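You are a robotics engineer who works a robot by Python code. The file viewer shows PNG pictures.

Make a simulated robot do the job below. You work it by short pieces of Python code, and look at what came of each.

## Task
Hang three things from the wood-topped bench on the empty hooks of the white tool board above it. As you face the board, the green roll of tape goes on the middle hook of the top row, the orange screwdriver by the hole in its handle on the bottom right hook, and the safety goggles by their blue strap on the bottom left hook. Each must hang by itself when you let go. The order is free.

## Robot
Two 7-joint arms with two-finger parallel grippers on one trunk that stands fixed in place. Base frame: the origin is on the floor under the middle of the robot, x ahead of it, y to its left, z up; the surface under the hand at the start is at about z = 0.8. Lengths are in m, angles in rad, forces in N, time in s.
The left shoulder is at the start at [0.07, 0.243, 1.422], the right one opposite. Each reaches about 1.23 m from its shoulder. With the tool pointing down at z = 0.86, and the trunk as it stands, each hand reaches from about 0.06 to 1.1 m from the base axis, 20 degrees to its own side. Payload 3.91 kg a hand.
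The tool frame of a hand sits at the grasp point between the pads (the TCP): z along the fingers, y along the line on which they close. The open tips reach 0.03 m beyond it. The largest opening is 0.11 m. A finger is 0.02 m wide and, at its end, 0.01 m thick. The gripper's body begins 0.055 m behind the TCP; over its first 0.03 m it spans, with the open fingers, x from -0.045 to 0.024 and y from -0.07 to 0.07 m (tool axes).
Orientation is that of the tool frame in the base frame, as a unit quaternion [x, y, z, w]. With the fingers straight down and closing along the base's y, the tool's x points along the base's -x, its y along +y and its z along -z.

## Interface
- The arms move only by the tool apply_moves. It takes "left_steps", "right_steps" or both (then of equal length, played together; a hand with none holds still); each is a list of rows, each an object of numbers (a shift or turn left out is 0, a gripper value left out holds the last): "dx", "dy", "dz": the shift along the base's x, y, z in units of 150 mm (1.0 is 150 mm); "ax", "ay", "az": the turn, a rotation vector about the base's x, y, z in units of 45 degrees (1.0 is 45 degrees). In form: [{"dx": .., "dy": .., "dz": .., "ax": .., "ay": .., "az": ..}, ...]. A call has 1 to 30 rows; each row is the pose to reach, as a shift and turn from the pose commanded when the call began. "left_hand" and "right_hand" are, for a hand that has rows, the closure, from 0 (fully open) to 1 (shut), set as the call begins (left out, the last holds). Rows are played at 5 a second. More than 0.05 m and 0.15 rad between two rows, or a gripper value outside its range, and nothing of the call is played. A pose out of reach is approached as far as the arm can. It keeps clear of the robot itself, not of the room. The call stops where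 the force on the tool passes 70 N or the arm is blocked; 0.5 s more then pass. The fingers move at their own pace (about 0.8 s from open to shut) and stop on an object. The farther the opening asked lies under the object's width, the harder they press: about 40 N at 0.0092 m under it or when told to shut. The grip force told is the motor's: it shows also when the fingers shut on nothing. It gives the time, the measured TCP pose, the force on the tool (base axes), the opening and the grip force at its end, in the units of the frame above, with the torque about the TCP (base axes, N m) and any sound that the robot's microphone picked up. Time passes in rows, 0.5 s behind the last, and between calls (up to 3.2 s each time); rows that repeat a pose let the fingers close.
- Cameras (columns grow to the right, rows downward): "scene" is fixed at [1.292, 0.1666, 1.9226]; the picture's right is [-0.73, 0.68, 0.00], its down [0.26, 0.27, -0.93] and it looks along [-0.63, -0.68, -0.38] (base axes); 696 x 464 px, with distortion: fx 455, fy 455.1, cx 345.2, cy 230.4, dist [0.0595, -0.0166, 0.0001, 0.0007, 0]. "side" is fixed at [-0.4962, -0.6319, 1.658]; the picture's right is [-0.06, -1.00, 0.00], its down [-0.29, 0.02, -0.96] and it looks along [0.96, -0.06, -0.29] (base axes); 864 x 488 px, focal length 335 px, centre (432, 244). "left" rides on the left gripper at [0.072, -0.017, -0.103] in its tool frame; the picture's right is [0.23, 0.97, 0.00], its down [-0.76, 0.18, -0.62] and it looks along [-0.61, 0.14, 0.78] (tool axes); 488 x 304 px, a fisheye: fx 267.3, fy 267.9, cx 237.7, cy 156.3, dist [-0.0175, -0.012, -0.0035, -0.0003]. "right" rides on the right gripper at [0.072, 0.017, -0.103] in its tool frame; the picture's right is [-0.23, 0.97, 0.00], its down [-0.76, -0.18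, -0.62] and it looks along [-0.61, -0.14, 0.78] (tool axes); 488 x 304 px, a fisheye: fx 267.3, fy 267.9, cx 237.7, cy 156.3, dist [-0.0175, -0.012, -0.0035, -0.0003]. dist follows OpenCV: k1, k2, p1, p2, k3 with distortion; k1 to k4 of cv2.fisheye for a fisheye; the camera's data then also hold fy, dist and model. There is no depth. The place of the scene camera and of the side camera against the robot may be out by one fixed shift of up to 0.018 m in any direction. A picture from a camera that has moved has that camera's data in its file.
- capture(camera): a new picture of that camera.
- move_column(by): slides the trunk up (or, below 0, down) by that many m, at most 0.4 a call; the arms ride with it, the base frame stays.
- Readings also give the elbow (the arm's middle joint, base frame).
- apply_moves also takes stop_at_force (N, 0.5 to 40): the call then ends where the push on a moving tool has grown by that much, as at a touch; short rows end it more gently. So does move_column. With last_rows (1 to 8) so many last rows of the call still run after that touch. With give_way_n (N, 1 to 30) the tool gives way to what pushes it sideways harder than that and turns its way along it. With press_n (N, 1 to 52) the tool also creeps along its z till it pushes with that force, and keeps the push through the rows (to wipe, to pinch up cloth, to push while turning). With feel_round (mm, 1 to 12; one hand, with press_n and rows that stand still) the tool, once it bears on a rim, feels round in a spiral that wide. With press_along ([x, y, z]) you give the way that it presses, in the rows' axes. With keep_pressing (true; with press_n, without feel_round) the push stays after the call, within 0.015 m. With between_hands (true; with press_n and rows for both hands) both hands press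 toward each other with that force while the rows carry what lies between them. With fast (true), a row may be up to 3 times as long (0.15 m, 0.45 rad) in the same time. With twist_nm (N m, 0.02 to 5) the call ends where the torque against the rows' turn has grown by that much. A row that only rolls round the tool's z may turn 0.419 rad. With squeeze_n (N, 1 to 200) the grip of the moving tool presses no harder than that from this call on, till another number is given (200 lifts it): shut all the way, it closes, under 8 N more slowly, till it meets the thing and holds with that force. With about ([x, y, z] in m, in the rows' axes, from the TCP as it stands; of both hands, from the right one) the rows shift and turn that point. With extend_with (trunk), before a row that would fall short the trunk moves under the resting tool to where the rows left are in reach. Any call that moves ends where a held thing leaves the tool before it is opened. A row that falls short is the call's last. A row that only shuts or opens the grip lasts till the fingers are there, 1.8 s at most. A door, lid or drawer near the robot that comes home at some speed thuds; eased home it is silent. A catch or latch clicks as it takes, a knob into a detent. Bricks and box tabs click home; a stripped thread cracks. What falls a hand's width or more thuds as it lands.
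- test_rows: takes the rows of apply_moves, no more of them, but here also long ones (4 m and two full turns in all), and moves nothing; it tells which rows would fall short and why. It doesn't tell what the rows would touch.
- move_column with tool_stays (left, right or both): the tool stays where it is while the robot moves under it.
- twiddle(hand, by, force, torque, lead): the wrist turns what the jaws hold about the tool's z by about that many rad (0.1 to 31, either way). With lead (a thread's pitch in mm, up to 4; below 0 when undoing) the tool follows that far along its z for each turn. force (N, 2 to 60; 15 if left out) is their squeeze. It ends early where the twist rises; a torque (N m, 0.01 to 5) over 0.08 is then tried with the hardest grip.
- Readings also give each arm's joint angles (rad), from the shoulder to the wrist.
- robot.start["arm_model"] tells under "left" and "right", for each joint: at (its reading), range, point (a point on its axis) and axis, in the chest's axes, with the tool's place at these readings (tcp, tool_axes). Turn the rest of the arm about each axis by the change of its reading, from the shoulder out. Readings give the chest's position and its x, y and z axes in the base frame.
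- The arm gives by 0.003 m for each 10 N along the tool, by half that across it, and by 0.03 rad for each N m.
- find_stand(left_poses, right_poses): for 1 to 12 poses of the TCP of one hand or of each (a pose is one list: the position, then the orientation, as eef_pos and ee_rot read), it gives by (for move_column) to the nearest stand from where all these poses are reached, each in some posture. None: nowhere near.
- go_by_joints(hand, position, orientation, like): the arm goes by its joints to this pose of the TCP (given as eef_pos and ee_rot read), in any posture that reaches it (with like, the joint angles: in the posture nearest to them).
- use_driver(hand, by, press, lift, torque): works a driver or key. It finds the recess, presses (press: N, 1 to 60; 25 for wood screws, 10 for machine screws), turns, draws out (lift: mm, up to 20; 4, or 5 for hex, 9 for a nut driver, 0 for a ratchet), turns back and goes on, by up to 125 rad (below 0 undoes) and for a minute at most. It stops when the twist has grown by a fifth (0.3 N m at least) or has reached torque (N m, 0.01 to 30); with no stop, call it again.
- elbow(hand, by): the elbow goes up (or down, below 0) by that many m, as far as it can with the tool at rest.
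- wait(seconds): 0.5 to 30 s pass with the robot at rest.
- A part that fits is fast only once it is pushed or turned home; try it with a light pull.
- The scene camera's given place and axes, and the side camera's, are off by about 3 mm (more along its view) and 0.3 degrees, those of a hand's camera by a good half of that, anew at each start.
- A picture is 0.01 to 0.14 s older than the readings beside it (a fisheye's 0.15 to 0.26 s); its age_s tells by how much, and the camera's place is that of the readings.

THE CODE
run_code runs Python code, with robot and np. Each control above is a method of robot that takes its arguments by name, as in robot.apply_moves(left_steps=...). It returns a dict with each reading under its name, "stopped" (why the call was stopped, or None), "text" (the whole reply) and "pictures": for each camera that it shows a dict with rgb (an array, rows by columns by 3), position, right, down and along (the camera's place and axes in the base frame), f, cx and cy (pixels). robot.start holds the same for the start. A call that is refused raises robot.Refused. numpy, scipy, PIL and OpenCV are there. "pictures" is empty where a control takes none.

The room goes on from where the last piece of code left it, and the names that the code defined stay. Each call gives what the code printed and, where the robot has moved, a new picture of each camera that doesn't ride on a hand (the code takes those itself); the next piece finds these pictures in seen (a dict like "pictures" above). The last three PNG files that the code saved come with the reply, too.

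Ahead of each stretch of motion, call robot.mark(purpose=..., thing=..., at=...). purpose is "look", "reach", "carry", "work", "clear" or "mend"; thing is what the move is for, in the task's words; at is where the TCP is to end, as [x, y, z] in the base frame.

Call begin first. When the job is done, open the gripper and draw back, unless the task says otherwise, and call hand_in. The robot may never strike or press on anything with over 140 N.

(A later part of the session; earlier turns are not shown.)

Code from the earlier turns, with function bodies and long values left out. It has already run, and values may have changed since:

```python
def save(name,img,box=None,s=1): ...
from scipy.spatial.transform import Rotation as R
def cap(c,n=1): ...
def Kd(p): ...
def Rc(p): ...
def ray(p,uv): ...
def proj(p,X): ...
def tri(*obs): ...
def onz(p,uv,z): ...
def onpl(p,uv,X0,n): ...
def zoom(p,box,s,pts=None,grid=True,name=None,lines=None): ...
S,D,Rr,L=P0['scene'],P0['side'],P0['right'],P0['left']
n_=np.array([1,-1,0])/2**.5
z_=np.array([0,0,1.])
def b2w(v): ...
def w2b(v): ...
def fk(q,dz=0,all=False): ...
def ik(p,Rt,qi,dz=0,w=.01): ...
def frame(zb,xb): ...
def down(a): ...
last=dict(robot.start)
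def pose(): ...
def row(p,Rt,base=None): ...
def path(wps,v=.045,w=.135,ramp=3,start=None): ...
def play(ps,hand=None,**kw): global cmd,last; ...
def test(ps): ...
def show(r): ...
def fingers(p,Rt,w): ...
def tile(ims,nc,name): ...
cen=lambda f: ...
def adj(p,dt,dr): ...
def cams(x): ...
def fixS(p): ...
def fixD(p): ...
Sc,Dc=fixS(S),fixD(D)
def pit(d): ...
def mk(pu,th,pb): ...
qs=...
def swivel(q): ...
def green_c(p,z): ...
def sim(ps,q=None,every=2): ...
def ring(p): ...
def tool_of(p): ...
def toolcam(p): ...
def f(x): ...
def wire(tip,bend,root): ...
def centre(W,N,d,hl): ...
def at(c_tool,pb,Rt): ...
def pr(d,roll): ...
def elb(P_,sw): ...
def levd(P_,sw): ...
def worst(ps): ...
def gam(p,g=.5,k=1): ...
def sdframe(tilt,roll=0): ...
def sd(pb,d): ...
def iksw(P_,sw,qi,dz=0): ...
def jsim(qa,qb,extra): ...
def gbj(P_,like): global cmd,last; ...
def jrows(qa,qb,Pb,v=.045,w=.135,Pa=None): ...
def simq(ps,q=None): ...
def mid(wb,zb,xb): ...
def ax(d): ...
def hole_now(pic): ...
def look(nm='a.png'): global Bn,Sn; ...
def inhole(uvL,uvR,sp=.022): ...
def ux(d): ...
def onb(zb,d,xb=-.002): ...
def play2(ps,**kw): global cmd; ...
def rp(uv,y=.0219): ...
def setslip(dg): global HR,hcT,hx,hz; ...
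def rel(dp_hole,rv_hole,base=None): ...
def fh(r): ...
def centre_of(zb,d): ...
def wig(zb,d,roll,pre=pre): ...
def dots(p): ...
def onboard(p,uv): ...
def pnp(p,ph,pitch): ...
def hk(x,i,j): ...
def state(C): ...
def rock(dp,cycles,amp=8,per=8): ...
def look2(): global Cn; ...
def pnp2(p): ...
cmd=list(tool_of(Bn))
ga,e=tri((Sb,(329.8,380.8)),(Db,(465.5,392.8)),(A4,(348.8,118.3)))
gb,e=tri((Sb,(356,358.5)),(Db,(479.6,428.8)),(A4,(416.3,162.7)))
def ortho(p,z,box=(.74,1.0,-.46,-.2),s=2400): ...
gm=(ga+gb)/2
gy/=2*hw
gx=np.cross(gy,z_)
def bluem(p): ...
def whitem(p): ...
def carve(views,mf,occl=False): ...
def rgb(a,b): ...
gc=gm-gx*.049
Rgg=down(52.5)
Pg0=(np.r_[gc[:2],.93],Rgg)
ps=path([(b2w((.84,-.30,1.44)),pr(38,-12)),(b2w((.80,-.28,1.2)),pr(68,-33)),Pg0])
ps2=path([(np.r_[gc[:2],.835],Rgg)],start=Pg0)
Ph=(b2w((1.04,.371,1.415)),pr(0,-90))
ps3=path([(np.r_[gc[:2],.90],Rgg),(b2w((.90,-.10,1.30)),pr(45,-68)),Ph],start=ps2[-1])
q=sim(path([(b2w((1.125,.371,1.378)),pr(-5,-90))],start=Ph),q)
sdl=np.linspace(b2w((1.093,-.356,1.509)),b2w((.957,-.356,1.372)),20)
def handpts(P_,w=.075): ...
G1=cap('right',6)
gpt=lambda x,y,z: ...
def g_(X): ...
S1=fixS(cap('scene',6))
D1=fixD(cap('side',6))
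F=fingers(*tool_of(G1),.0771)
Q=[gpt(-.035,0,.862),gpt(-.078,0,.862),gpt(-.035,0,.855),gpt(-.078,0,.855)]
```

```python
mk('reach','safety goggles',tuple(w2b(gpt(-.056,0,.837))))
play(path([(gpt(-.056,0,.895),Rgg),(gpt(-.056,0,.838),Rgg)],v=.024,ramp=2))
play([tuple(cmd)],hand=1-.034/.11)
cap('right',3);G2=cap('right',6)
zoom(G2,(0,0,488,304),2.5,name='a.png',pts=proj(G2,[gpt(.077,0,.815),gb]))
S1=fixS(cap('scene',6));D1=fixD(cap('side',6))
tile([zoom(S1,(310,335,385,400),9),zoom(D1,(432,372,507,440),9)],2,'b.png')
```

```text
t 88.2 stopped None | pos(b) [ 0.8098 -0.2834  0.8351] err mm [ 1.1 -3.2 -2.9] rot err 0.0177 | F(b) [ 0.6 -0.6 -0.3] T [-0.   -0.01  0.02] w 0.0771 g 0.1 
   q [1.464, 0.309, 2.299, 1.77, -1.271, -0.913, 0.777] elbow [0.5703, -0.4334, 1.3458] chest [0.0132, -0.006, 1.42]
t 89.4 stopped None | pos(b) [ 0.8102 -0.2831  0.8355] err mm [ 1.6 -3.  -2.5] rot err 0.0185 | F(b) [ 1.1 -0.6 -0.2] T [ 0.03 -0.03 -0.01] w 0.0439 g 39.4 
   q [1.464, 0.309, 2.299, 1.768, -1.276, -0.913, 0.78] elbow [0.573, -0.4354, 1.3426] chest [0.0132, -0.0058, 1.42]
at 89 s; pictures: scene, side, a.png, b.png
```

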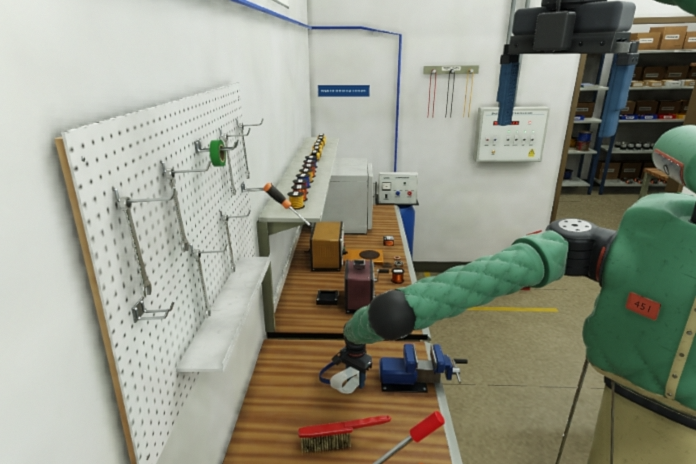

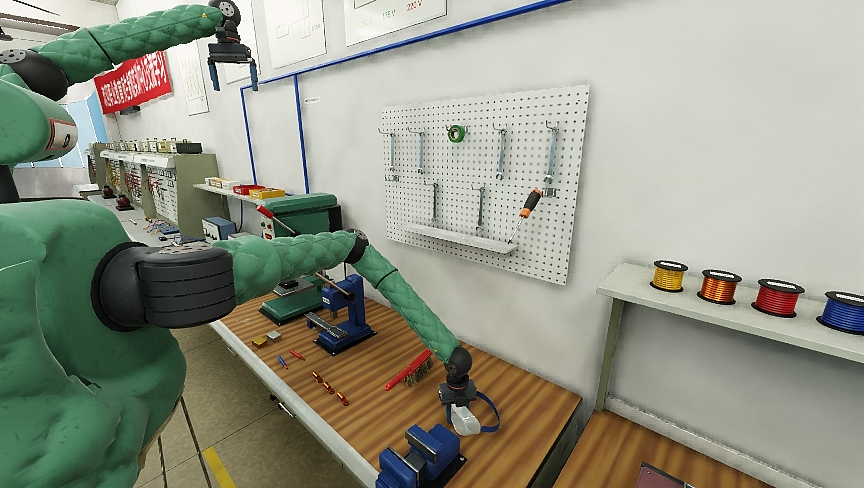

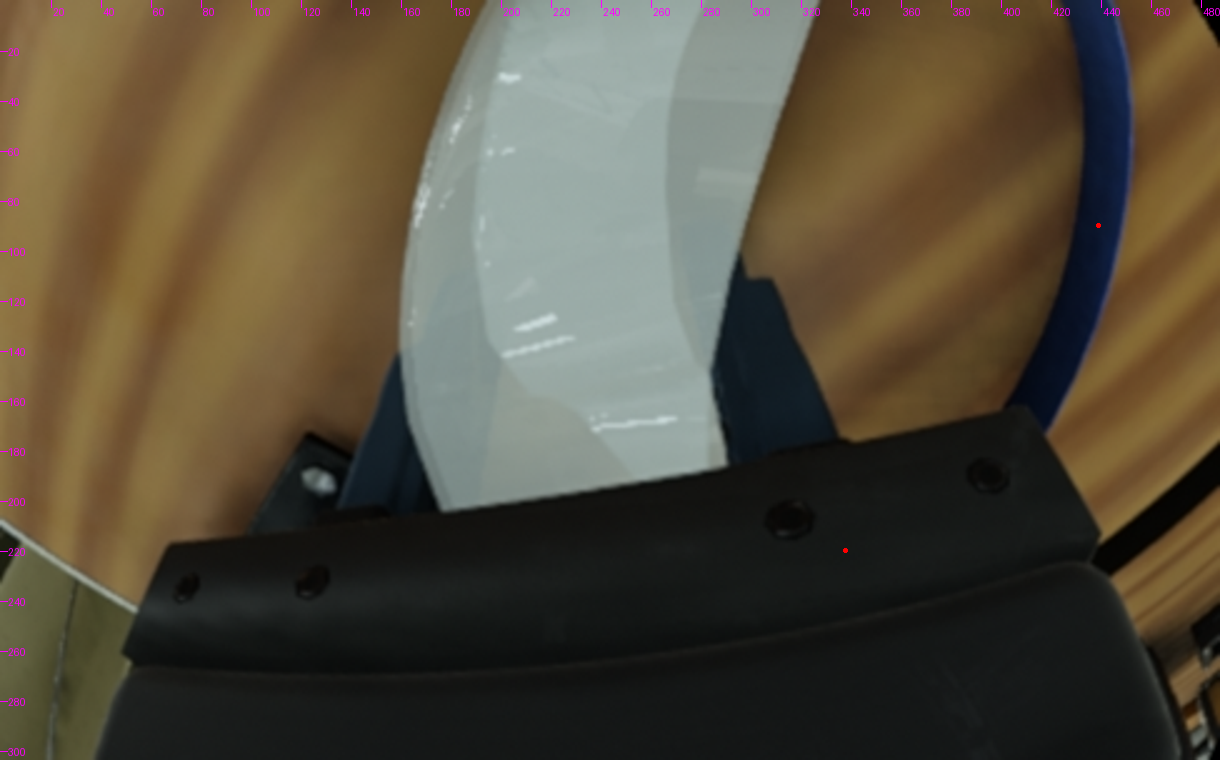

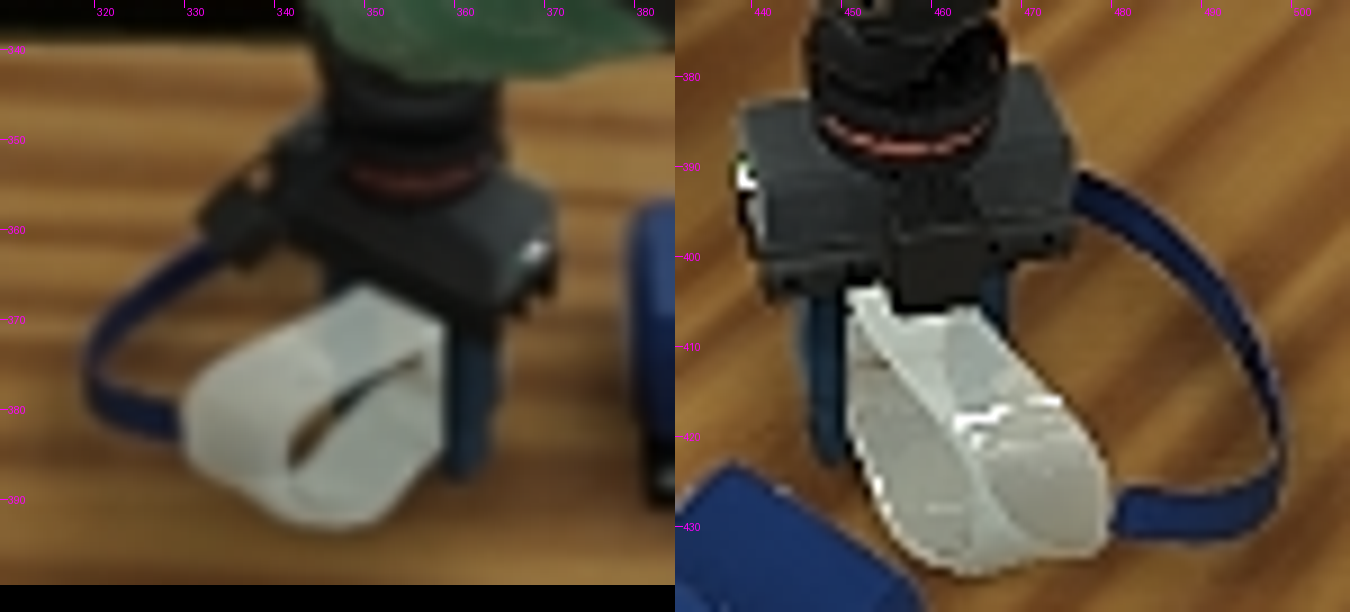

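```python
cmd=list(tool_of(G2));apT=cmd[1].T@(gpt(.077,0,.815)-cmd[0]);print(apT)
Ph=at(apT,(1.075,.371,1.545),pr(0,-90));Pf=at(apT,(1.142,.371,1.505),pr(-5,-90))
for P_ in (Ph,Pf):
    q=np.array([2.13,-.4,2.44,1.58,1,-.55,-1.59])
    for sw in (165,150,135,120,100,80,60):
        q=iksw(P_,sw,q);print(sw,q.round(2),round(levd(P_,sw),3))
Pl=(cmd[0]+b2w((.005,.015,.11)),cmd[1]);pl=path([Pl],v=.035,ramp=2);qa=simq(pl)[-1]
qb=iksw(Ph,146,np.array([2.13,-.4,2.44,1.58,1,-.55,-1.59]));print(qb);jsim(qa,qb,apT)
```

```text
[-0.0012  0.1297  0.0208]
165 [ 2.28 -0.08  2.86  1.54  0.9  -0.85 -1.94] 0.272
150 [ 2.21 -0.24  2.66  1.54  0.97 -0.7  -1.78] 0.265
135 [ 2.11 -0.38  2.43  1.54  1.01 -0.54 -1.6 ] 0.252
120 [ 1.97 -0.5   2.17  1.54  0.98 -0.38 -1.37] 0.232
100 [ 1.72 -0.59  1.78  1.54  0.61 -0.19 -0.74] 0.197
80 [ 1.43 -0.59  1.36  1.54 -0.58 -0.19  0.71] 0.149
60 [ 1.18 -0.5   0.97  1.54 -0.97 -0.37  1.37] 0.093
165 [ 2.12  0.    2.83  1.33  0.84 -0.89 -1.93] 0.274
150 [ 2.06 -0.14  2.62  1.33  0.95 -0.76 -1.78] 0.257
135 [ 1.96 -0.26  2.39  1.33  1.04 -0.62 -1.64] 0.234
120 [ 1.84 -0.36  2.14  1.33  1.11 -0.47 -1.49] 0.205
100 [ 1.63 -0.44  1.78  1.33  1.13 -0.27 -1.22] 0.158
80 [ 1.4  -0.44  1.4   1.33  0.55 -0.09 -0.36] 0.103
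60 [ 1.19 -0.37  1.03  1.33 -1.04 -0.18  1.5 ] 0.041
[ 2.191  -0.2801  2.5983  1.5431  0.9835 -0.6577 -1.7353]
0.0 [ 0.82 -0.27  0.95] z [-0.   -0.01 -1.  ] x [ 0.6   0.8  -0.01] tip [ 0.92 -0.35  0.92] dev 0.0 lev 0.264
0.08 [ 0.88 -0.2   0.95] z [ 0.19  0.06 -0.98] x [0.45 0.88 0.15] tip [ 0.99 -0.26  0.95] dev 0.055 lev 0.263
0.17 [ 0.93 -0.14  0.97] z [ 0.37  0.13 -0.92] x [0.28 0.93 0.25] tip [ 1.06 -0.18  0.99] dev 0.098 lev 0.266
0.25 [ 0.98 -0.07  1.  ] z [ 0.53  0.19 -0.82] x [0.12 0.95 0.3 ] tip [ 1.1  -0.1   1.04] dev 0.129 lev 0.268
0.33 [ 1.02 -0.01  1.03] z [ 0.67  0.24 -0.71] x [-0.02  0.95  0.3 ] tip [ 1.13 -0.03  1.1 ] dev 0.148 lev 0.265
0.42 [1.06 0.05 1.08] z [ 0.77  0.26 -0.58] x [-0.12  0.96  0.27] tip [1.15 0.04 1.17] dev 0.156 lev 0.26
0.5 [1.08 0.11 1.13] z [ 0.86  0.26 -0.44] x [-0.18  0.96  0.21] tip [1.16 0.1  1.23] dev 0.153 lev 0.253
0.58 [1.09 0.16 1.18] z [ 0.92  0.24 -0.32] x [-0.2   0.97  0.16] tip [1.16 0.15 1.29] dev 0.142 lev 0.246
0.67 [1.1  0.21 1.23] z [ 0.96  0.21 -0.2 ] x [-0.19  0.98  0.1 ] tip [1.15 0.2  1.35] dev 0.124 lev 0.239
0.75 [1.1  0.25 1.28] z [ 0.98  0.16 -0.11] x [-0.15  0.99  0.06] tip [1.13 0.25 1.41] dev 0.099 lev 0.236
0.83 [1.09 0.29 1.33] z [ 0.99  0.1  -0.05] x [-0.1   0.99  0.03] tip [1.12 0.29 1.46] dev 0.07 lev 0.238
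0.92 [1.07 0.33 1.37] z [ 1.    0.05 -0.01] x [-0.05  1.    0.01] tip [1.1  0.33 1.5 ] dev 0.037 lev 0.247
1.0 [1.05 0.37 1.42] z [ 1. -0.  0.] x [-0.  1. -0.] tip [1.07 0.37 1.55] dev 0.0 lev 0.263
at 89 s; pictures: none, as the robot has not moved
```

```python
pt=path([(b2w((1.025,-.143,.89)),pit(90)),(b2w((.92,-.08,1.33)),pit(52)),(b2w((1.0,-.012,1.70)),pit(15))],start=(b2w((1.03,-.144,.833)),pit(90)))
_=sim(pt,qs[3],every=4)
def yw(Rt,a): return R.from_rotvec(z_*np.radians(a)).as_matrix()@Rt
Ph=at(apT,(1.085,.368,1.547),yw(pr(3,-90),10))
Pm=(b2w((.94,-.07,1.34)),yw(pr(42,-75),15))
c1=path([(cmd[0]+b2w((.002,.006,.07)),cmd[1]),Pm]);q1_=sim(c1,every=4);worst(c1)
c2=path([(b2w((1.03,.17,1.41)),yw(pr(20,-86),18)),Ph],start=Pm)
for sw in (None,140,150,160):
    print(sw);qq=q1_ if sw is None else iksw(Pm,sw,q1_);_=sim(c2+path([Pf],start=Ph),qq,every=3)
```

```text
0 [ 1.51  0.33  2.32  1.26  1.39  0.86 -0.77] 0.0 sw 124 elb [0.73 0.1  1.36] lever 0.27
4 [ 1.79  0.23  2.24  1.62  1.52  0.77 -1.02] 0.0 sw 129 elb [0.7  0.14 1.51] lever 0.321
8 [ 2.05  0.05  2.15  1.95  1.79  0.71 -1.33] 0.0 sw 132 elb [0.62 0.19 1.65] lever 0.382
12 [ 2.24 -0.16  2.03  2.12  1.92  0.71 -1.44] 0.0 sw 131 elb [0.51 0.23 1.74] lever 0.438
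16 [ 2.36 -0.3   1.93  2.1   2.01  0.68 -1.45] 0.0 sw 129 elb [0.42 0.25 1.78] lever 0.499
20 [ 2.4  -0.34  1.84  1.93  2.1   0.61 -1.44] 0.0 sw 125 elb [0.39 0.25 1.79] lever 0.553
22 [ 2.4  -0.33  1.82  1.87  2.13  0.59 -1.44] 0.0 sw 124 elb [0.39 0.24 1.79] lever 0.554
0 [ 1.48  0.31  2.29  1.78 -1.29 -0.92  0.78] 0.0 sw 114 elb [0.72 0.11 1.35] lever 0.254
4 [ 1.69  0.19  2.1   2.03 -1.19 -1.01  0.52] 0.0 sw 115 elb [0.7  0.16 1.46] lever 0.273
8 [ 1.87  0.01  1.94  2.17 -1.06 -1.11  0.27] 0.0 sw 115 elb [0.63 0.22 1.56] lever 0.321
12 [ 1.98 -0.16  1.84  2.15 -0.97 -1.14  0.17] 0.0 sw 115 elb [0.55 0.27 1.62] lever 0.362
14 [ 2.   -0.19  1.83  2.12 -0.94 -1.14  0.16] 0.0 sw 115 elb [0.53 0.28 1.63] lever 0.369
[(0.174, 90), (0.164, 90), (0.149, 90), (0.132, 85), (0.119, 85), (0.11, 85), (0.102, 80), (0.098, 80), (0.098, 75), (0.097, 75), (0.1, 70), (0.1, 70), (0.103, 70), (0.103, 65), (0.103, 65)]
None
0 [ 2.   -0.21  1.83  2.11 -0.92 -1.13  0.16] 0.0 sw 115 elb [0.53 0.29 1.63] lever 0.366
3 [ 1.97 -0.32  1.84  2.02 -0.77 -1.04  0.16] 0.0 sw 112 elb [0.48 0.33 1.61] lever 0.337
6 [ 1.98 -0.4   1.92  1.9  -0.55 -0.87  0.01] 0.0 sw 113 elb [0.44 0.35 1.61] lever 0.309
9 [ 2.11 -0.4   2.22  1.74 -0.03 -0.56 -0.56] 0.0 sw 126 elb [0.42 0.33 1.66] lever 0.283
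12 [ 2.1  -0.4   2.34  1.6   0.48 -0.51 -1.09] 0.0 sw 131 elb [0.42 0.34 1.65] lever 0.26
15 [ 1.86 -0.38  2.14  1.38  0.99 -0.46 -1.38] 0.0 sw 120 elb [0.46 0.36 1.54] lever 0.215
16 [ 1.83 -0.37  2.12  1.33  1.11 -0.46 -1.48] 0.0 sw 119 elb [0.47 0.36 1.53] lever 0.206
140
0 [ 2.33 -0.06  2.12  2.11 -0.96 -0.82 -0.11] 0.0 sw 140 elb [0.52 0.18 1.78] lever 0.467
3 [ 2.27 -0.18  2.15  2.02 -0.77 -0.79 -0.16] 0.0 sw 135 elb [0.48 0.23 1.75] lever 0.416
6 [ 2.16 -0.32  2.14  1.9  -0.51 -0.76 -0.23] 0.0 sw 127 elb [0.45 0.3  1.69] lever 0.348
9 [ 2.11 -0.4   2.22  1.74 -0.03 -0.56 -0.56] 0.0 sw 126 elb [0.42 0.33 1.66] lever 0.283
12 [ 2.1  -0.4   2.34  1.6   0.48 -0.51 -1.09] 0.0 sw 131 elb [0.42 0.34 1.65] lever 0.26
15 [ 1.86 -0.38  2.14  1.38  0.99 -0.46 -1.38] 0.0 sw 120 elb [0.46 0.36 1.54] lever 0.215
16 [ 1.83 -0.37  2.12  1.33  1.11 -0.46 -1.48] 0.0 sw 119 elb [0.47 0.36 1.53] lever 0.206
150
0 [ 2.45  0.02  2.21  2.11 -0.93 -0.69 -0.24] 0.0 sw 149 elb [0.52 0.12 1.82] lever 0.49
3 [ 2.37 -0.11  2.25  2.02 -0.73 -0.7  -0.3 ] 0.0 sw 143 elb [0.49 0.19 1.79] lever 0.434
6 [ 2.25 -0.26  2.24  1.9  -0.48 -0.71 -0.37] 0.0 sw 134 elb [0.46 0.27 1.73] lever 0.363
9 [ 2.11 -0.4   2.22  1.74 -0.03 -0.56 -0.56] 0.0 sw 126 elb [0.42 0.33 1.66] lever 0.283
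12 [ 2.1  -0.4   2.34  1.6   0.48 -0.51 -1.09] 0.0 sw 131 elb [0.42 0.34 1.65] lever 0.26
15 [ 1.86 -0.38  2.14  1.38  0.99 -0.46 -1.38] 0.0 sw 120 elb [0.46 0.36 1.54] lever 0.215
16 [ 1.83 -0.37  2.12  1.33  1.11 -0.46 -1.48] 0.0 sw 119 elb [0.47 0.36 1.53] lever 0.206
160
0 [ 2.56  0.11  2.3   2.11 -0.88 -0.57 -0.4 ] 0.0 sw 159 elb [0.52 0.05 1.85] lever 0.502
3 [ 2.46 -0.04  2.34  2.02 -0.68 -0.62 -0.45] 0.0 sw 151 elb [0.49 0.14 1.82] lever 0.445
6 [ 2.32 -0.2   2.33  1.9  -0.43 -0.67 -0.52] 0.0 sw 141 elb [0.47 0.23 1.76] lever 0.374
9 [ 2.11 -0.4   2.23  1.74 -0.03 -0.56 -0.58] 0.0 sw 127 elb [0.42 0.33 1.66] lever 0.284
12 [ 2.1  -0.4   2.34  1.6   0.48 -0.51 -1.09] 0.0 sw 131 elb [0.42 0.34 1.65] lever 0.26
15 [ 1.86 -0.38  2.14  1.38  0.99 -0.46 -1.38] 0.0 sw 120 elb [0.46 0.36 1.54] lever 0.215
16 [ 1.83 -0.37  2.12  1.33  1.11 -0.46 -1.48] 0.0 sw 119 elb [0.47 0.36 1.53] lever 0.206
at 89 s; pictures: none, as the robot has not moved
```

```python
Ph=at(apT,(1.075,.371,1.545),pr(0,-90))
q=np.array([1.19,-.37,1.03,1.33,-1.04,-.18,1.5])
for sw in (40,20,0,-20,-40,-60,-90):
    q=iksw(Pf,sw,q);print(sw,q.round(2),round(levd(Pf,sw),3),round(levd(Ph,sw),3),w2b(elb(Pf,sw)[0]).round(2))
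Pm=(b2w((.92,-.12,1.33)),pr(42,-72))
c1=path([(cmd[0]+b2w((.002,.006,.07)),cmd[1]),Pm]);q=simq(c1)[-1];QS={}
for sw in range(110,-61,-10):
    q=iksw(Pm,sw,q);QS[sw]=q
    if sw%20==0: print(sw,q.round(2),round(levd(Pm,sw),3),w2b(elb(Pm,sw)[0]).round(2))
```

```text
40 [ 1.02 -0.24  0.7   1.33 -1.13 -0.38  1.88] 0.015 0.034 [0.49 0.28 1.17]
20 [ 0.92 -0.06  0.4   1.33 -1.06 -0.58  2.1 ] 0.058 0.039 [0.53 0.21 1.12]
0 [ 0.86  0.14  0.12  1.33 -0.94 -0.77  2.29] 0.106 0.089 [0.59 0.13 1.1 ]
-20 [ 0.87  0.35 -0.16  1.33 -0.8  -0.94  2.48] 0.156 0.143 [0.64 0.05 1.12]
-40 [ 0.94  0.54 -0.47  1.33 -0.63 -1.09  2.68] 0.201 0.194 [ 0.69 -0.02  1.17]
-60 [ 1.09  0.71 -0.85  1.33 -0.45 -1.2   2.89] 0.238 0.232 [ 0.73 -0.07  1.25]
-90 [ 1.49  0.82 -1.55  1.33 -0.15 -1.3   3.22] 0.273 0.265 [ 0.76 -0.09  1.39]
100 [ 1.77 -0.23  1.65  2.18 -0.88 -1.17  0.5 ] 0.28 [0.53 0.31 1.52]
80 [ 1.46 -0.21  1.4   2.18 -0.8  -1.41  0.72] 0.152 [0.54 0.31 1.36]
60 [ 1.17 -0.13  1.16  2.18 -0.67 -1.63  0.96] 0.117 [0.55 0.26 1.22]
40 [ 0.91  0.02  0.97  2.18 -0.49 -1.8   1.23] 0.229 [0.56 0.16 1.1 ]
20 [ 0.68  0.21  0.81  2.18 -0.26 -1.92  1.54] 0.35 [0.57 0.03 1.03]
0 [ 0.47  0.43  0.69  2.18  0.01 -1.96  1.88] 0.449 [ 0.57 -0.12  1.  ]
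-20 [ 0.26  0.66  0.62  2.18  0.27 -1.91  2.22] 0.503 [ 0.57 -0.27  1.03]
-40 [ 0.01  0.91  0.61  2.18  0.5  -1.79  2.53] 0.512 [ 0.56 -0.4   1.1 ]
-60 [-0.34  1.14  0.74  2.18  0.68 -1.62  2.8 ] 0.512 [ 0.56 -0.5   1.22]
at 89 s; pictures: none, as the robot has not moved
```

```python
Pm=(b2w((.95,-.14,1.42)),pr(20,-80))
qb=iksw(Pm,-25,QS[-20]);print(qb)
Pl=(cmd[0]+b2w((.005,.01,.10)),cmd[1]);pl=path([Pl],v=.035,ramp=2);qa=simq(pl)[-1]
jsim(qa,qb,apT)
print([w2b(fk(qa+(qb-qa)*t,all=True)[2][3]).round(2) for t in np.linspace(0,1,9)])
c2=path([(b2w((1.01,.12,1.42)),pr(10,-86)),Ph],start=Pm)
for sw in (-25,0):
    print(sw);_=sim(c2+path([Pf],start=Ph),iksw(Pm,sw,qb),every=3)
```

```text
[ 0.2053  0.7643  0.654   2.1903  0.2326 -1.5774  2.1287]
0.0 [ 0.82 -0.27  0.94] z [-0.   -0.01 -1.  ] x [ 0.6   0.8  -0.01] tip [ 0.92 -0.35  0.91] dev 0.0 lev 0.264
0.08 [ 0.81 -0.38  0.97] z [ 0.07 -0.15 -0.99] x [ 0.77  0.64 -0.04] tip [ 0.89 -0.48  0.97] dev 0.112 lev 0.26
0.17 [ 0.8  -0.47  1.02] z [ 0.15 -0.31 -0.94] x [ 0.88  0.48 -0.02] tip [ 0.86 -0.59  1.05] dev 0.217 lev 0.272
0.25 [ 0.79 -0.55  1.09] z [ 0.23 -0.46 -0.86] x [0.93 0.36 0.06] tip [ 0.83 -0.66  1.14] dev 0.308 lev 0.294
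0.33 [ 0.8  -0.6   1.18] z [ 0.33 -0.59 -0.74] x [0.94 0.31 0.17] tip [ 0.82 -0.71  1.25] dev 0.38 lev 0.324
0.42 [ 0.81 -0.62  1.27] z [ 0.43 -0.68 -0.59] x [0.9  0.33 0.28] tip [ 0.82 -0.72  1.35] dev 0.426 lev 0.361
0.5 [ 0.83 -0.61  1.36] z [ 0.54 -0.72 -0.43] x [0.84 0.41 0.36] tip [ 0.83 -0.7   1.46] dev 0.442 lev 0.403
0.58 [ 0.86 -0.57  1.44] z [ 0.66 -0.7  -0.29] x [0.74 0.53 0.41] tip [ 0.85 -0.65  1.54] dev 0.426 lev 0.448
0.67 [ 0.89 -0.51  1.49] z [ 0.77 -0.62 -0.17] x [0.63 0.67 0.4 ] tip [ 0.88 -0.58  1.61] dev 0.379 lev 0.488
0.75 [ 0.92 -0.42  1.52] z [ 0.87 -0.48 -0.11] x [0.49 0.79 0.36] tip [ 0.92 -0.48  1.64] dev 0.304 lev 0.52
0.83 [ 0.94 -0.33  1.52] z [ 0.94 -0.32 -0.12] x [0.34 0.89 0.3 ] tip [ 0.96 -0.38  1.64] dev 0.21 lev 0.548
0.92 [ 0.95 -0.23  1.49] z [ 0.97 -0.15 -0.2 ] x [0.19 0.95 0.23] tip [ 0.99 -0.27  1.6 ] dev 0.105 lev 0.571
1.0 [ 0.95 -0.14  1.42] z [ 0.94 -0.   -0.34] x [0.06 0.98 0.16] tip [ 1.01 -0.16  1.53] dev 0.0 lev 0.533
[array([0.72, 0.13, 1.41]), array([0.73, 0.09, 1.33]), array([0.72, 0.04, 1.25]), array([ 0.71, -0.01,  1.19]), array([ 0.69, -0.07,  1.14]), array([ 0.67, -0.13,  1.1 ]), array([ 0.64, -0.2 ,  1.07]), array([ 0.61, -0.26,  1.06]), array([ 0.58, -0.32,  1.06])]
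-25
0 [ 0.22  0.77  0.62  2.19  0.21 -1.57  2.14] 0.0 sw -26 elb [ 0.59 -0.32  1.06] lever 0.522
3 [ 0.37  0.77  0.32  2.11  0.02 -1.51  2.23] 0.0 sw -30 elb [ 0.62 -0.27  1.08] lever 0.431
6 [ 0.57  0.69  0.04  1.98 -0.19 -1.44  2.28] 0.0 sw -32 elb [ 0.65 -0.18  1.09] lever 0.335
9 [ 0.73  0.57 -0.17  1.79 -0.4  -1.35  2.33] 0.0 sw -31 elb [ 0.67 -0.09  1.1 ] lever 0.248
12 [ 0.86  0.46 -0.31  1.57 -0.57 -1.25  2.41] 0.0 sw -30 elb [ 0.67 -0.    1.12] lever 0.178
15 [ 0.88  0.46 -0.33  1.44 -0.64 -1.13  2.51] 0.0 sw -31 elb [0.68 0.01 1.13] lever 0.177
17 [ 0.9   0.47 -0.34  1.33 -0.7  -1.03  2.6 ] 0.0 sw -32 elb [0.68 0.01 1.14] lever 0.183
0
0 [ 0.5   0.47  0.68  2.19  0.02 -1.62  1.74] 0.0 sw -1 elb [ 0.59 -0.13  1.02] lever 0.455
3 [ 0.55  0.41  0.47  2.11 -0.15 -1.49  1.82] 0.0 sw -4 elb [ 0.59 -0.08  1.02] lever 0.376
6 [ 0.63  0.34  0.27  1.98 -0.35 -1.34  1.91] 0.0 sw -6 elb [ 0.6  -0.02  1.03] lever 0.283
9 [ 0.72  0.27  0.11  1.79 -0.55 -1.2   2.03] 0.0 sw -8 elb [0.6  0.04 1.05] lever 0.191
12 [ 0.82  0.2  -0.01  1.57 -0.74 -1.08  2.17] 0.0 sw -8 elb [0.6  0.1  1.08] lever 0.119
15 [ 0.84  0.22 -0.02  1.44 -0.81 -0.96  2.28] 0.0 sw -9 elb [0.61 0.09 1.09] lever 0.12
17 [ 0.86  0.25 -0.02  1.33 -0.87 -0.86  2.39] 0.0 sw -10 elb [0.62 0.09 1.1 ] lever 0.129
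at 89 s; pictures: none, as the robot has not moved
```

```python
Pm=(b2w((.88,-.10,1.30)),yw(pr(52,-70),8))
c1=path([(cmd[0]+b2w((.002,.006,.07)),cmd[1]),Pm]);qa=sim(c1,every=20);worst(c1)
Ph=at(apT,(1.075,.368,1.552),yw(pr(3,-90),8))
qb=iksw(Ph,139,np.array([2.13,-.4,2.44,1.58,.7,-.55,-1.3]));print(qb);jsim(qa,qb,apT)
```

```text
0 [ 1.48  0.31  2.29  1.78 -1.29 -0.92  0.78] 0.0 sw 114 elb [0.72 0.11 1.35] lever 0.255
13 [ 2.01 -0.2   1.85  2.21 -1.08 -1.07  0.34] 0.0 sw 116 elb [0.53 0.29 1.63] lever 0.368
[(0.174, 90), (0.165, 90), (0.15, 90), (0.134, 85), (0.12, 85), (0.11, 85), (0.102, 80), (0.097, 80), (0.099, 75), (0.098, 75), (0.104, 70), (0.107, 70), (0.112, 65), (0.113, 65)]
[ 2.1856 -0.3438  2.4809  1.6116  0.6315 -0.5491 -1.3428]
0.0 [ 0.88 -0.1   1.3 ] z [ 0.61  0.09 -0.79] x [0.14 0.97 0.21] tip [ 0.99 -0.13  1.36] dev 0.0 lev 0.368
0.08 [ 0.92 -0.07  1.31] z [ 0.7   0.12 -0.71] x [0.02 0.98 0.19] tip [ 1.03 -0.08  1.38] dev 0.025 lev 0.363
0.17 [ 0.95 -0.03  1.32] z [ 0.77  0.16 -0.62] x [-0.08  0.98  0.16] tip [ 1.05 -0.03  1.4 ] dev 0.044 lev 0.356
0.25 [0.98 0.01 1.33] z [ 0.83  0.19 -0.52] x [-0.15  0.98  0.12] tip [1.07 0.01 1.43] dev 0.058 lev 0.348
0.33 [1.01 0.05 1.34] z [ 0.88  0.21 -0.43] x [-0.2   0.98  0.07] tip [1.08 0.06 1.45] dev 0.068 lev 0.338
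0.42 [1.03 0.09 1.36] z [ 0.91  0.23 -0.34] x [-0.23  0.97  0.03] tip [1.09 0.1  1.47] dev 0.073 lev 0.327
0.5 [1.04 0.13 1.37] z [ 0.94  0.23 -0.26] x [-0.24  0.97  0.  ] tip [1.09 0.14 1.49] dev 0.074 lev 0.315
0.58 [1.05 0.17 1.38] z [ 0.96  0.22 -0.18] x [-0.23  0.97 -0.02] tip [1.09 0.18 1.5 ] dev 0.07 lev 0.303
0.67 [1.06 0.21 1.39] z [ 0.97  0.21 -0.13] x [-0.22  0.98 -0.03] tip [1.09 0.22 1.52] dev 0.064 lev 0.292
0.75 [1.06 0.25 1.4 ] z [ 0.98  0.19 -0.08] x [-0.2   0.98 -0.04] tip [1.09 0.26 1.53] dev 0.053 lev 0.281
0.83 [1.06 0.29 1.41] z [ 0.98  0.17 -0.06] x [-0.17  0.98 -0.03] tip [1.09 0.29 1.54] dev 0.039 lev 0.274
0.92 [1.06 0.32 1.42] z [ 0.99  0.15 -0.05] x [-0.15  0.99 -0.02] tip [1.08 0.33 1.55] dev 0.021 lev 0.269
1.0 [1.05 0.37 1.42] z [ 0.99  0.14 -0.05] x [-0.14  0.99 -0.  ] tip [1.07 0.37 1.55] dev 0.0 lev 0.269
at 89 s; pictures: none, as the robot has not moved
```

```python
Pm=(b2w((.90,-.09,1.36)),yw(pr(38,-78),14))
c1=path([(cmd[0]+b2w((.002,.006,.07)),cmd[1]),Pm]);qa=sim(c1,every=20);worst(c1);test(c1)
Ph=at(apT,(1.035,.35,1.565),yw(pr(5,-90),20))
qb=iksw(Ph,140,np.array([2.13,-.4,2.44,1.58,.3,-.55,-1.]));print(qb);jsim(qa,qb,apT)
```

```text
0 [ 1.48  0.31  2.29  1.78 -1.29 -0.92  0.78] 0.0 sw 114 elb [0.72 0.11 1.35] lever 0.254
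14 [ 2.   -0.22  1.78  2.23 -0.87 -1.22  0.05] 0.0 sw 114 elb [0.52 0.29 1.63] lever 0.376
[(0.174, 90), (0.164, 90), (0.149, 90), (0.132, 85), (0.118, 85), (0.109, 85), (0.102, 80), (0.098, 80), (0.098, 75), (0.097, 75), (0.1, 75), (0.1, 70), (0.104, 65), (0.103, 65), (0.104, 65)]
every row is in reach
[ 2.2789 -0.3497  2.4845  1.7831  0.1417 -0.688  -0.9664]
0.0 [ 0.9  -0.09  1.36] z [ 0.76  0.19 -0.62] x [-0.11  0.98  0.16] tip [ 1.   -0.09  1.45] dev 0.0 lev 0.376
0.08 [ 0.92 -0.06  1.36] z [ 0.8   0.22 -0.56] x [-0.18  0.98  0.13] tip [ 1.02 -0.06  1.46] dev 0.017 lev 0.375
0.17 [ 0.95 -0.03  1.37] z [ 0.83  0.25 -0.5 ] x [-0.23  0.97  0.1 ] tip [ 1.03 -0.02  1.47] dev 0.031 lev 0.373
0.25 [0.96 0.   1.37] z [ 0.85  0.27 -0.44] x [-0.27  0.96  0.07] tip [1.04 0.02 1.48] dev 0.042 lev 0.368
0.33 [0.98 0.04 1.37] z [ 0.87  0.29 -0.39] x [-0.3   0.95  0.05] tip [1.05 0.05 1.49] dev 0.05 lev 0.361
0.42 [0.99 0.07 1.38] z [ 0.89  0.31 -0.33] x [-0.32  0.95  0.02] tip [1.05 0.09 1.5 ] dev 0.054 lev 0.353
0.5 [1.   0.11 1.39] z [ 0.9   0.32 -0.28] x [-0.33  0.94  0.  ] tip [1.06 0.13 1.51] dev 0.056 lev 0.342
0.58 [1.01 0.15 1.39] z [ 0.91  0.33 -0.23] x [-0.34  0.94 -0.01] tip [1.06 0.16 1.52] dev 0.054 lev 0.331
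0.67 [1.02 0.18 1.4 ] z [ 0.92  0.34 -0.19] x [-0.35  0.94 -0.02] tip [1.06 0.2  1.53] dev 0.049 lev 0.318
0.75 [1.02 0.22 1.41] z [ 0.93  0.34 -0.15] x [-0.35  0.94 -0.02] tip [1.06 0.24 1.54] dev 0.041 lev 0.306
0.83 [1.02 0.26 1.42] z [ 0.93  0.34 -0.12] x [-0.34  0.94 -0.02] tip [1.05 0.28 1.55] dev 0.031 lev 0.294
0.92 [1.01 0.3  1.43] z [ 0.94  0.34 -0.1 ] x [-0.34  0.94 -0.01] tip [1.04 0.31 1.56] dev 0.017 lev 0.284
1.0 [1.   0.34 1.44] z [ 0.94  0.34 -0.09] x [-0.34  0.94 -0.  ] tip [1.04 0.35 1.57] dev 0.0 lev 0.276
at 89 s; pictures: scene, side
```

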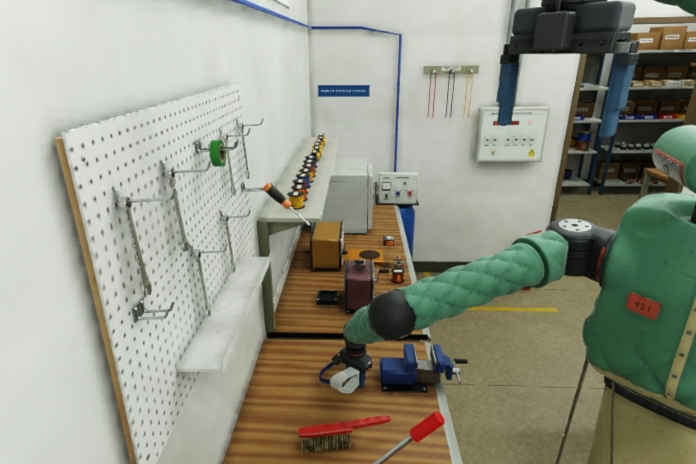

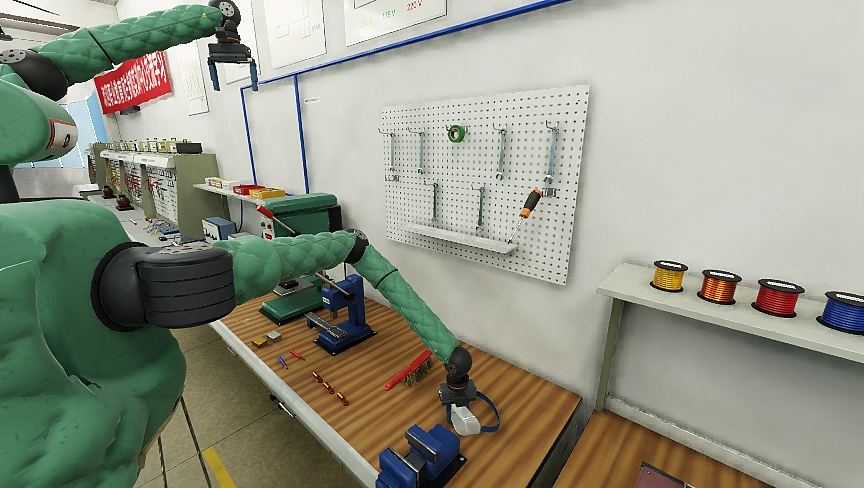

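```python
print('low hook tip',w2b(tri((Sc,(225.7,245.5)),(Dc,(423.8,180.8)))[0]))
gog=np.array([(.08*np.cos(t),.055+.075*np.sin(t),.021*np.sin(t)) for t in np.linspace(0,np.pi,9)]+[(x,y,z) for x,y in[(-.08,.02),(.08,.02),(0,-.022),(-.05,-.01),(.05,-.01)] for z in(-.036,.036)])
print(min(np.linalg.norm((P_[0]+gog@P_[1].T)[:,None]-sdl[None],axis=2).min() for P_ in c1))
mk('carry','safety goggles',tuple(w2b(Pf[0])))
play(c1);print(swivel(last['right_joint angles']))
G3=cap('right',3);tile([zoom(G2,(0,0,488,304),1.6),zoom(G3,(0,0,488,304),1.6)],2,'a.png')
qa=np.array(last['right_joint angles']);jsim(qa,qb,apT)
```

```text
low hook tip [1.0964 0.1168 1.5164]
0.1430178607404983
t 93.6 stopped None | pos(b) [ 0.9016 -0.0892  1.3602] err mm [1.6 0.8 0.2] rot err 0.0099 | F(b) [-0.   0.6 -0.3] T [-0.03 -0.    0.  ] w 0.0439 g 39.5 
   q [2.021, -0.211, 1.799, 2.231, -0.866, -1.208, 0.026] elbow [0.5584, -0.1659, 1.6469] chest [0.0133, -0.0016, 1.4201]
115.02369528132016
0.0 [ 0.9  -0.09  1.36] z [ 0.77  0.19 -0.61] x [-0.12  0.98  0.16] tip [ 1.   -0.09  1.45] dev 0.0 lev 0.383
0.08 [ 0.92 -0.06  1.36] z [ 0.8   0.22 -0.55] x [-0.18  0.98  0.13] tip [ 1.02 -0.06  1.46] dev 0.017 lev 0.381
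0.17 [ 0.95 -0.03  1.37] z [ 0.83  0.25 -0.5 ] x [-0.23  0.97  0.1 ] tip [ 1.03 -0.02  1.47] dev 0.03 lev 0.378
0.25 [0.96 0.   1.37] z [ 0.86  0.27 -0.44] x [-0.27  0.96  0.07] tip [1.04 0.02 1.48] dev 0.041 lev 0.372
0.33 [0.98 0.04 1.38] z [ 0.88  0.29 -0.38] x [-0.3   0.95  0.04] tip [1.05 0.05 1.49] dev 0.049 lev 0.365
0.42 [0.99 0.07 1.38] z [ 0.89  0.31 -0.33] x [-0.32  0.95  0.02] tip [1.05 0.09 1.5 ] dev 0.053 lev 0.355
0.5 [1.   0.11 1.39] z [ 0.91  0.32 -0.28] x [-0.33  0.94  0.  ] tip [1.06 0.13 1.51] dev 0.055 lev 0.345
0.58 [1.01 0.15 1.4 ] z [ 0.92  0.33 -0.23] x [-0.34  0.94 -0.01] tip [1.06 0.16 1.52] dev 0.053 lev 0.332
0.67 [1.02 0.19 1.4 ] z [ 0.92  0.33 -0.19] x [-0.34  0.94 -0.02] tip [1.06 0.2  1.53] dev 0.048 lev 0.32
0.75 [1.02 0.22 1.41] z [ 0.93  0.34 -0.15] x [-0.34  0.94 -0.02] tip [1.06 0.24 1.54] dev 0.041 lev 0.307
0.83 [1.02 0.26 1.42] z [ 0.93  0.34 -0.12] x [-0.34  0.94 -0.02] tip [1.05 0.28 1.55] dev 0.03 lev 0.295
0.92 [1.01 0.3  1.43] z [ 0.94  0.34 -0.1 ] x [-0.34  0.94 -0.01] tip [1.04 0.31 1.56] dev 0.017 lev 0.284
1.0 [1.   0.34 1.44] z [ 0.94  0.34 -0.09] x [-0.34  0.94 -0.  ] tip [1.04 0.35 1.57] dev 0.0 lev 0.276
at 94 s; pictures: scene, side, a.png
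```

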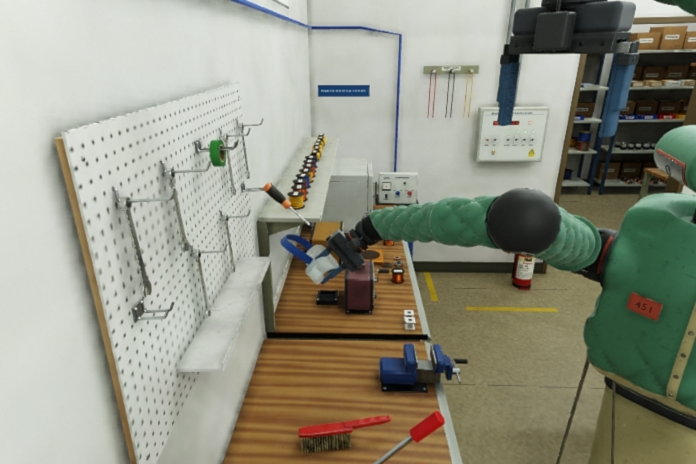

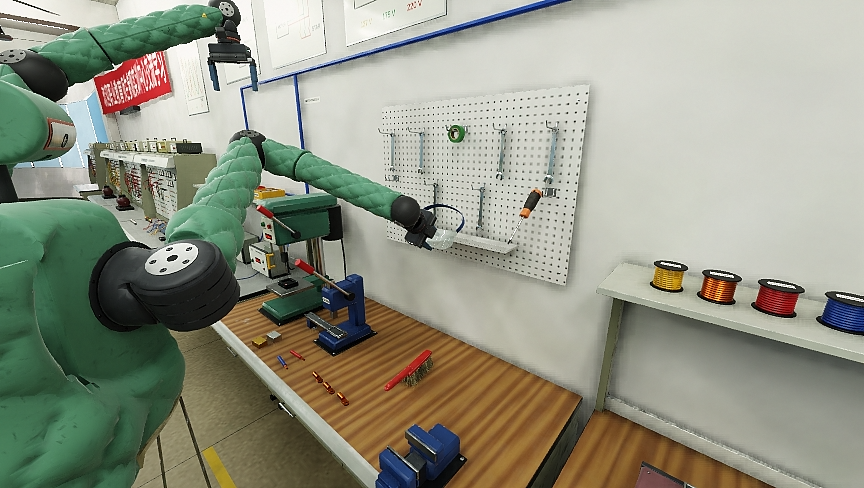

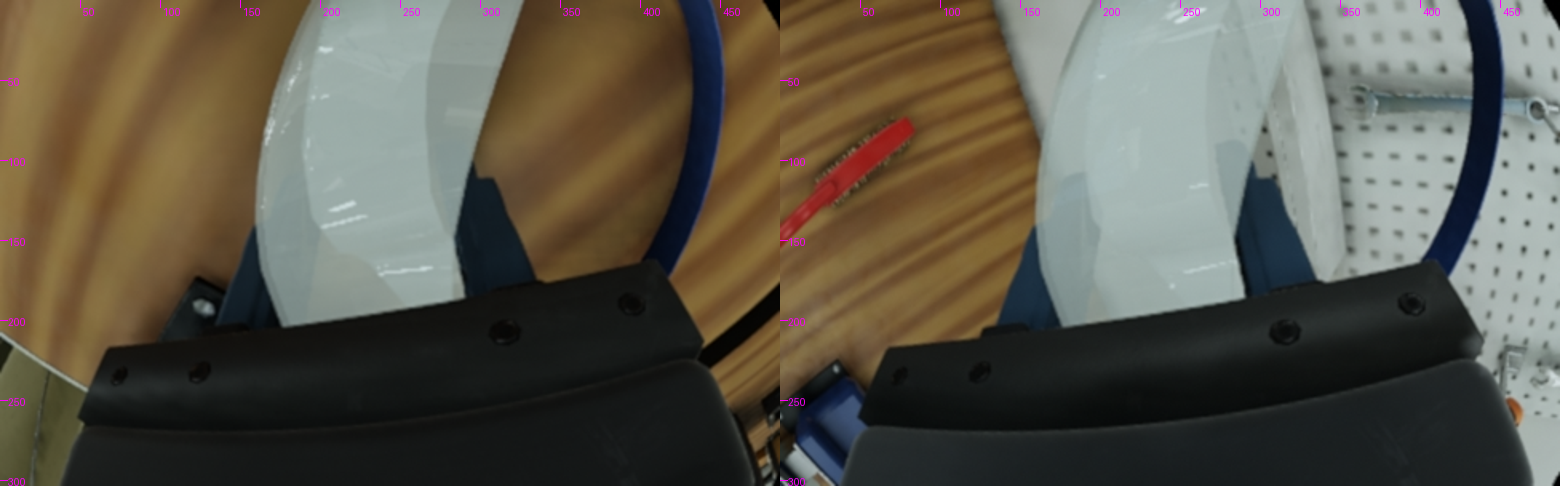

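```python
Ph=at(apT,(1.015,.33,1.565),yw(pr(5,-90),20))
qb=iksw(Ph,140,qb);print(qb)
hooks=b2w([(1.096,.117,1.516),(1.106,.117,1.50),(1.096,-.15,1.516),(1.121,.36,1.521)]+[(1.083,y,1.303) for y in np.arange(-.27,.28,.02)])
cl=min(np.linalg.norm((fk(qa+(qb-qa)*t)[0]+gog@fk(qa+(qb-qa)*t)[1].T)[:,None]-hooks[None],axis=2).min() for t in np.linspace(0,1,60));print(cl)
if cl>.035:
    r=gbj(Ph,qb);print(swivel(last['right_joint angles']))
    cap('right',5);G4=cap('right',6);S1=fixS(cap('scene',6))
    BL=b2w([(1.121,.382,1.521),(1.121,.36,1.521),(1.129,.382,1.503),(1.129,.36,1.503),(1.174,.382,1.499),(1.174,.36,1.499),(1.157,.37,1.539)])
    zoom(G4,(244,0,488,220),5,name='a.png',pts=proj(G4,BL))
    p,Rt=tool_of(G4);zoom(S1,(110,230,270,400),6,name='b.png',pts=proj(S1,list(BL)+[p+Rt@apT]))
```

```text
[ 2.3062 -0.3635  2.4879  1.8546  0.1235 -0.7298 -0.9505]
0.044109360202429046
Traceback (most recent call last):
  File "code65", line 7, in <module>
    r=gbj(Ph,qb);print(swivel(last['right_joint angles']))
  File "code31", line 4, in gbj
    r=robot.go_by_joints(hand='right',position=list(map(float,P_[0])),orientation=list(map(float,R.from_matrix(P_[1]).as_quat())),like=list(map(float,like)))
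Refused: it found no way there; nothing moved
at 94 s; pictures: scene, side
```

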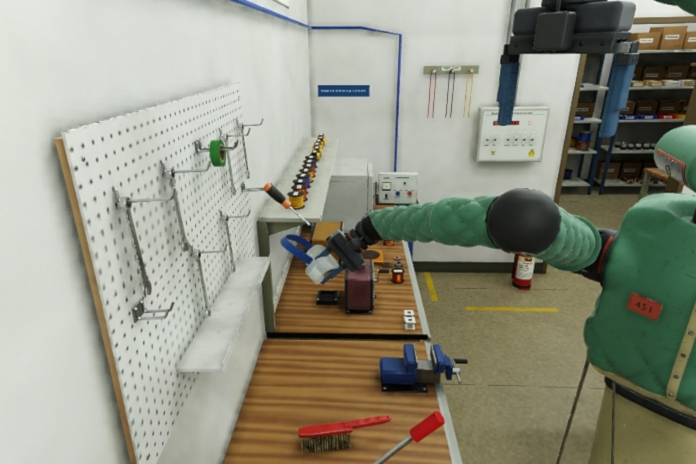

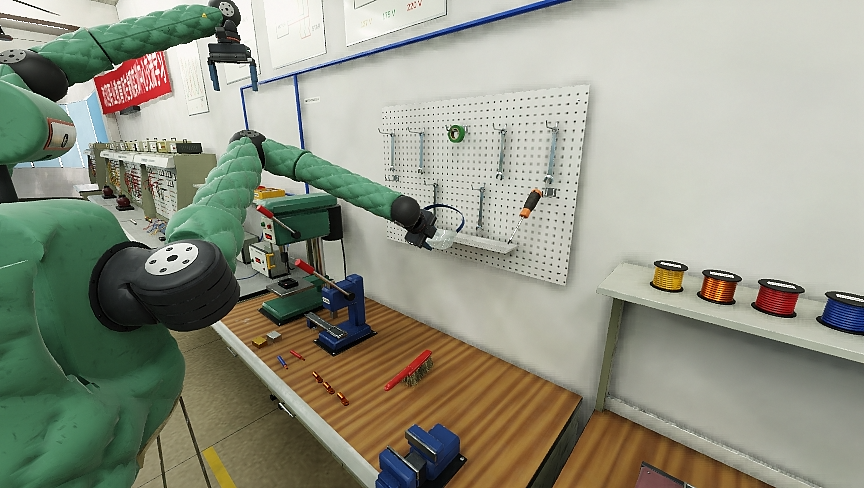

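```python
q=np.array(last['right_joint angles'])
for sw in (100,80,65,50,30,15,0):
    q=iksw(tuple(cmd),sw,q);print(sw,q.round(2),round(levd(tuple(cmd),sw),3),w2b(elb(tuple(cmd),sw)[0]).round(3))
mk('carry','safety goggles',tuple(w2b(Pf[0])))
try:
    r=robot.elbow(hand='right',by=-.66);last=r;show(r);print(r['text'][-250:]);print(swivel(r['right_joint angles']))
except robot.Refused as e: print(e)
```

```text
100 [ 1.79 -0.24  1.61  2.23 -0.82 -1.39  0.2 ] 0.295 [0.523 0.315 1.53 ]
80 [ 1.48 -0.22  1.37  2.23 -0.71 -1.61  0.43] 0.162 [0.54  0.315 1.376]
65 [ 1.26 -0.15  1.19  2.23 -0.59 -1.76  0.63] 0.104 [0.552 0.279 1.265]
50 [ 1.06 -0.05  1.04  2.23 -0.43 -1.88  0.85] 0.161 [0.562 0.217 1.167]
30 [ 0.81  0.12  0.87  2.23 -0.18 -1.98  1.18] 0.287 [0.572 0.098 1.068]
15 [ 0.64  0.28  0.77  2.23  0.02 -2.    1.44] 0.38 [ 0.576 -0.01   1.024]
0 [ 0.48  0.44  0.7   2.23  0.23 -1.97  1.7 ] 0.454 [ 0.578 -0.125  1.009]
-0.66 is not a number from -0.4 to 0.4
at 94 s; pictures: none, as the robot has not moved
```

```python
Pm2=(b2w((.975,-.10,1.44)),yw(pr(14,-86),16))
c=path([Pm2],ramp=2);worst(c)
play(c)
for by in (-.4,-.3):
    by=max(by,.985-last['right_elbow'][2])
    r=robot.elbow(hand='right',by=float(by));last=r;show(r);print(r['text'][-150:]);print(swivel(r['right_joint angles']))
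```

```text
[(0.102, 65), (0.099, 65), (0.097, 65), (0.097, 65), (0.097, 65)]
t 95.0 stopped None | pos(b) [ 0.9768 -0.0972  1.4395] err mm [ 1.8  2.8 -0.5] rot err 0.0041 | F(b) [ 0.2  0.2 -0.7] T [-0.04  0.01  0.04] w 0.0439 g 40.4 
   q [1.99, -0.141, 1.754, 2.128, -0.475, -1.339, -0.199] elbow [0.5665, -0.2011, 1.6354] chest [0.0145, -0.003, 1.4201]
t 97.8 stopped None | pos(b) [ 0.9763 -0.0969  1.4394] err mm [ 1.3  3.1 -0.6] rot err 0.0041 | F(b) [-0.1  0.8 -0.7] T [ 0.01  0.   -0.03] w 0.0439 g 40.2 
   q [1.22, -0.047, 1.152, 2.129, -0.136, -1.602, 0.597] elbow [0.5843, -0.2501, 1.2493] chest [0.0144, -0.0031, 1.4205]
(down, up): [-0.866, 0.074]
chest position: [0.0144, -0.0031, 1.4205]
chest axes: [[1.0, 0.0, -0.0098], [0.0, 1.0, 0.0025], [0.0098, -0.0025, 0.9999]]
60.239522727231666
t 100.3 stopped None | pos(b) [ 0.9767 -0.0969  1.4395] err mm [ 1.7  3.1 -0.5] rot err 0.0052 | F(b) [-0.2 -0.4 -1.2] T [0.   0.01 0.  ] w 0.0439 g 39.3 
   q [0.604, 0.401, 0.75, 2.129, 0.269, -1.541, 1.405] elbow [0.3665, -0.4781, 1.0355] chest [0.0125, -0.0058, 1.421]
 (down, up): [-0.866, 0.074]
chest position: [0.0125, -0.0058, 1.421]
chest axes: [[1.0, 0.0, -0.0085], [0.0001, 1.0, 0.0037], [0.0085, -0.0037, 1.0]]
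8.457123558878246
at 100 s; pictures: scene, side
```

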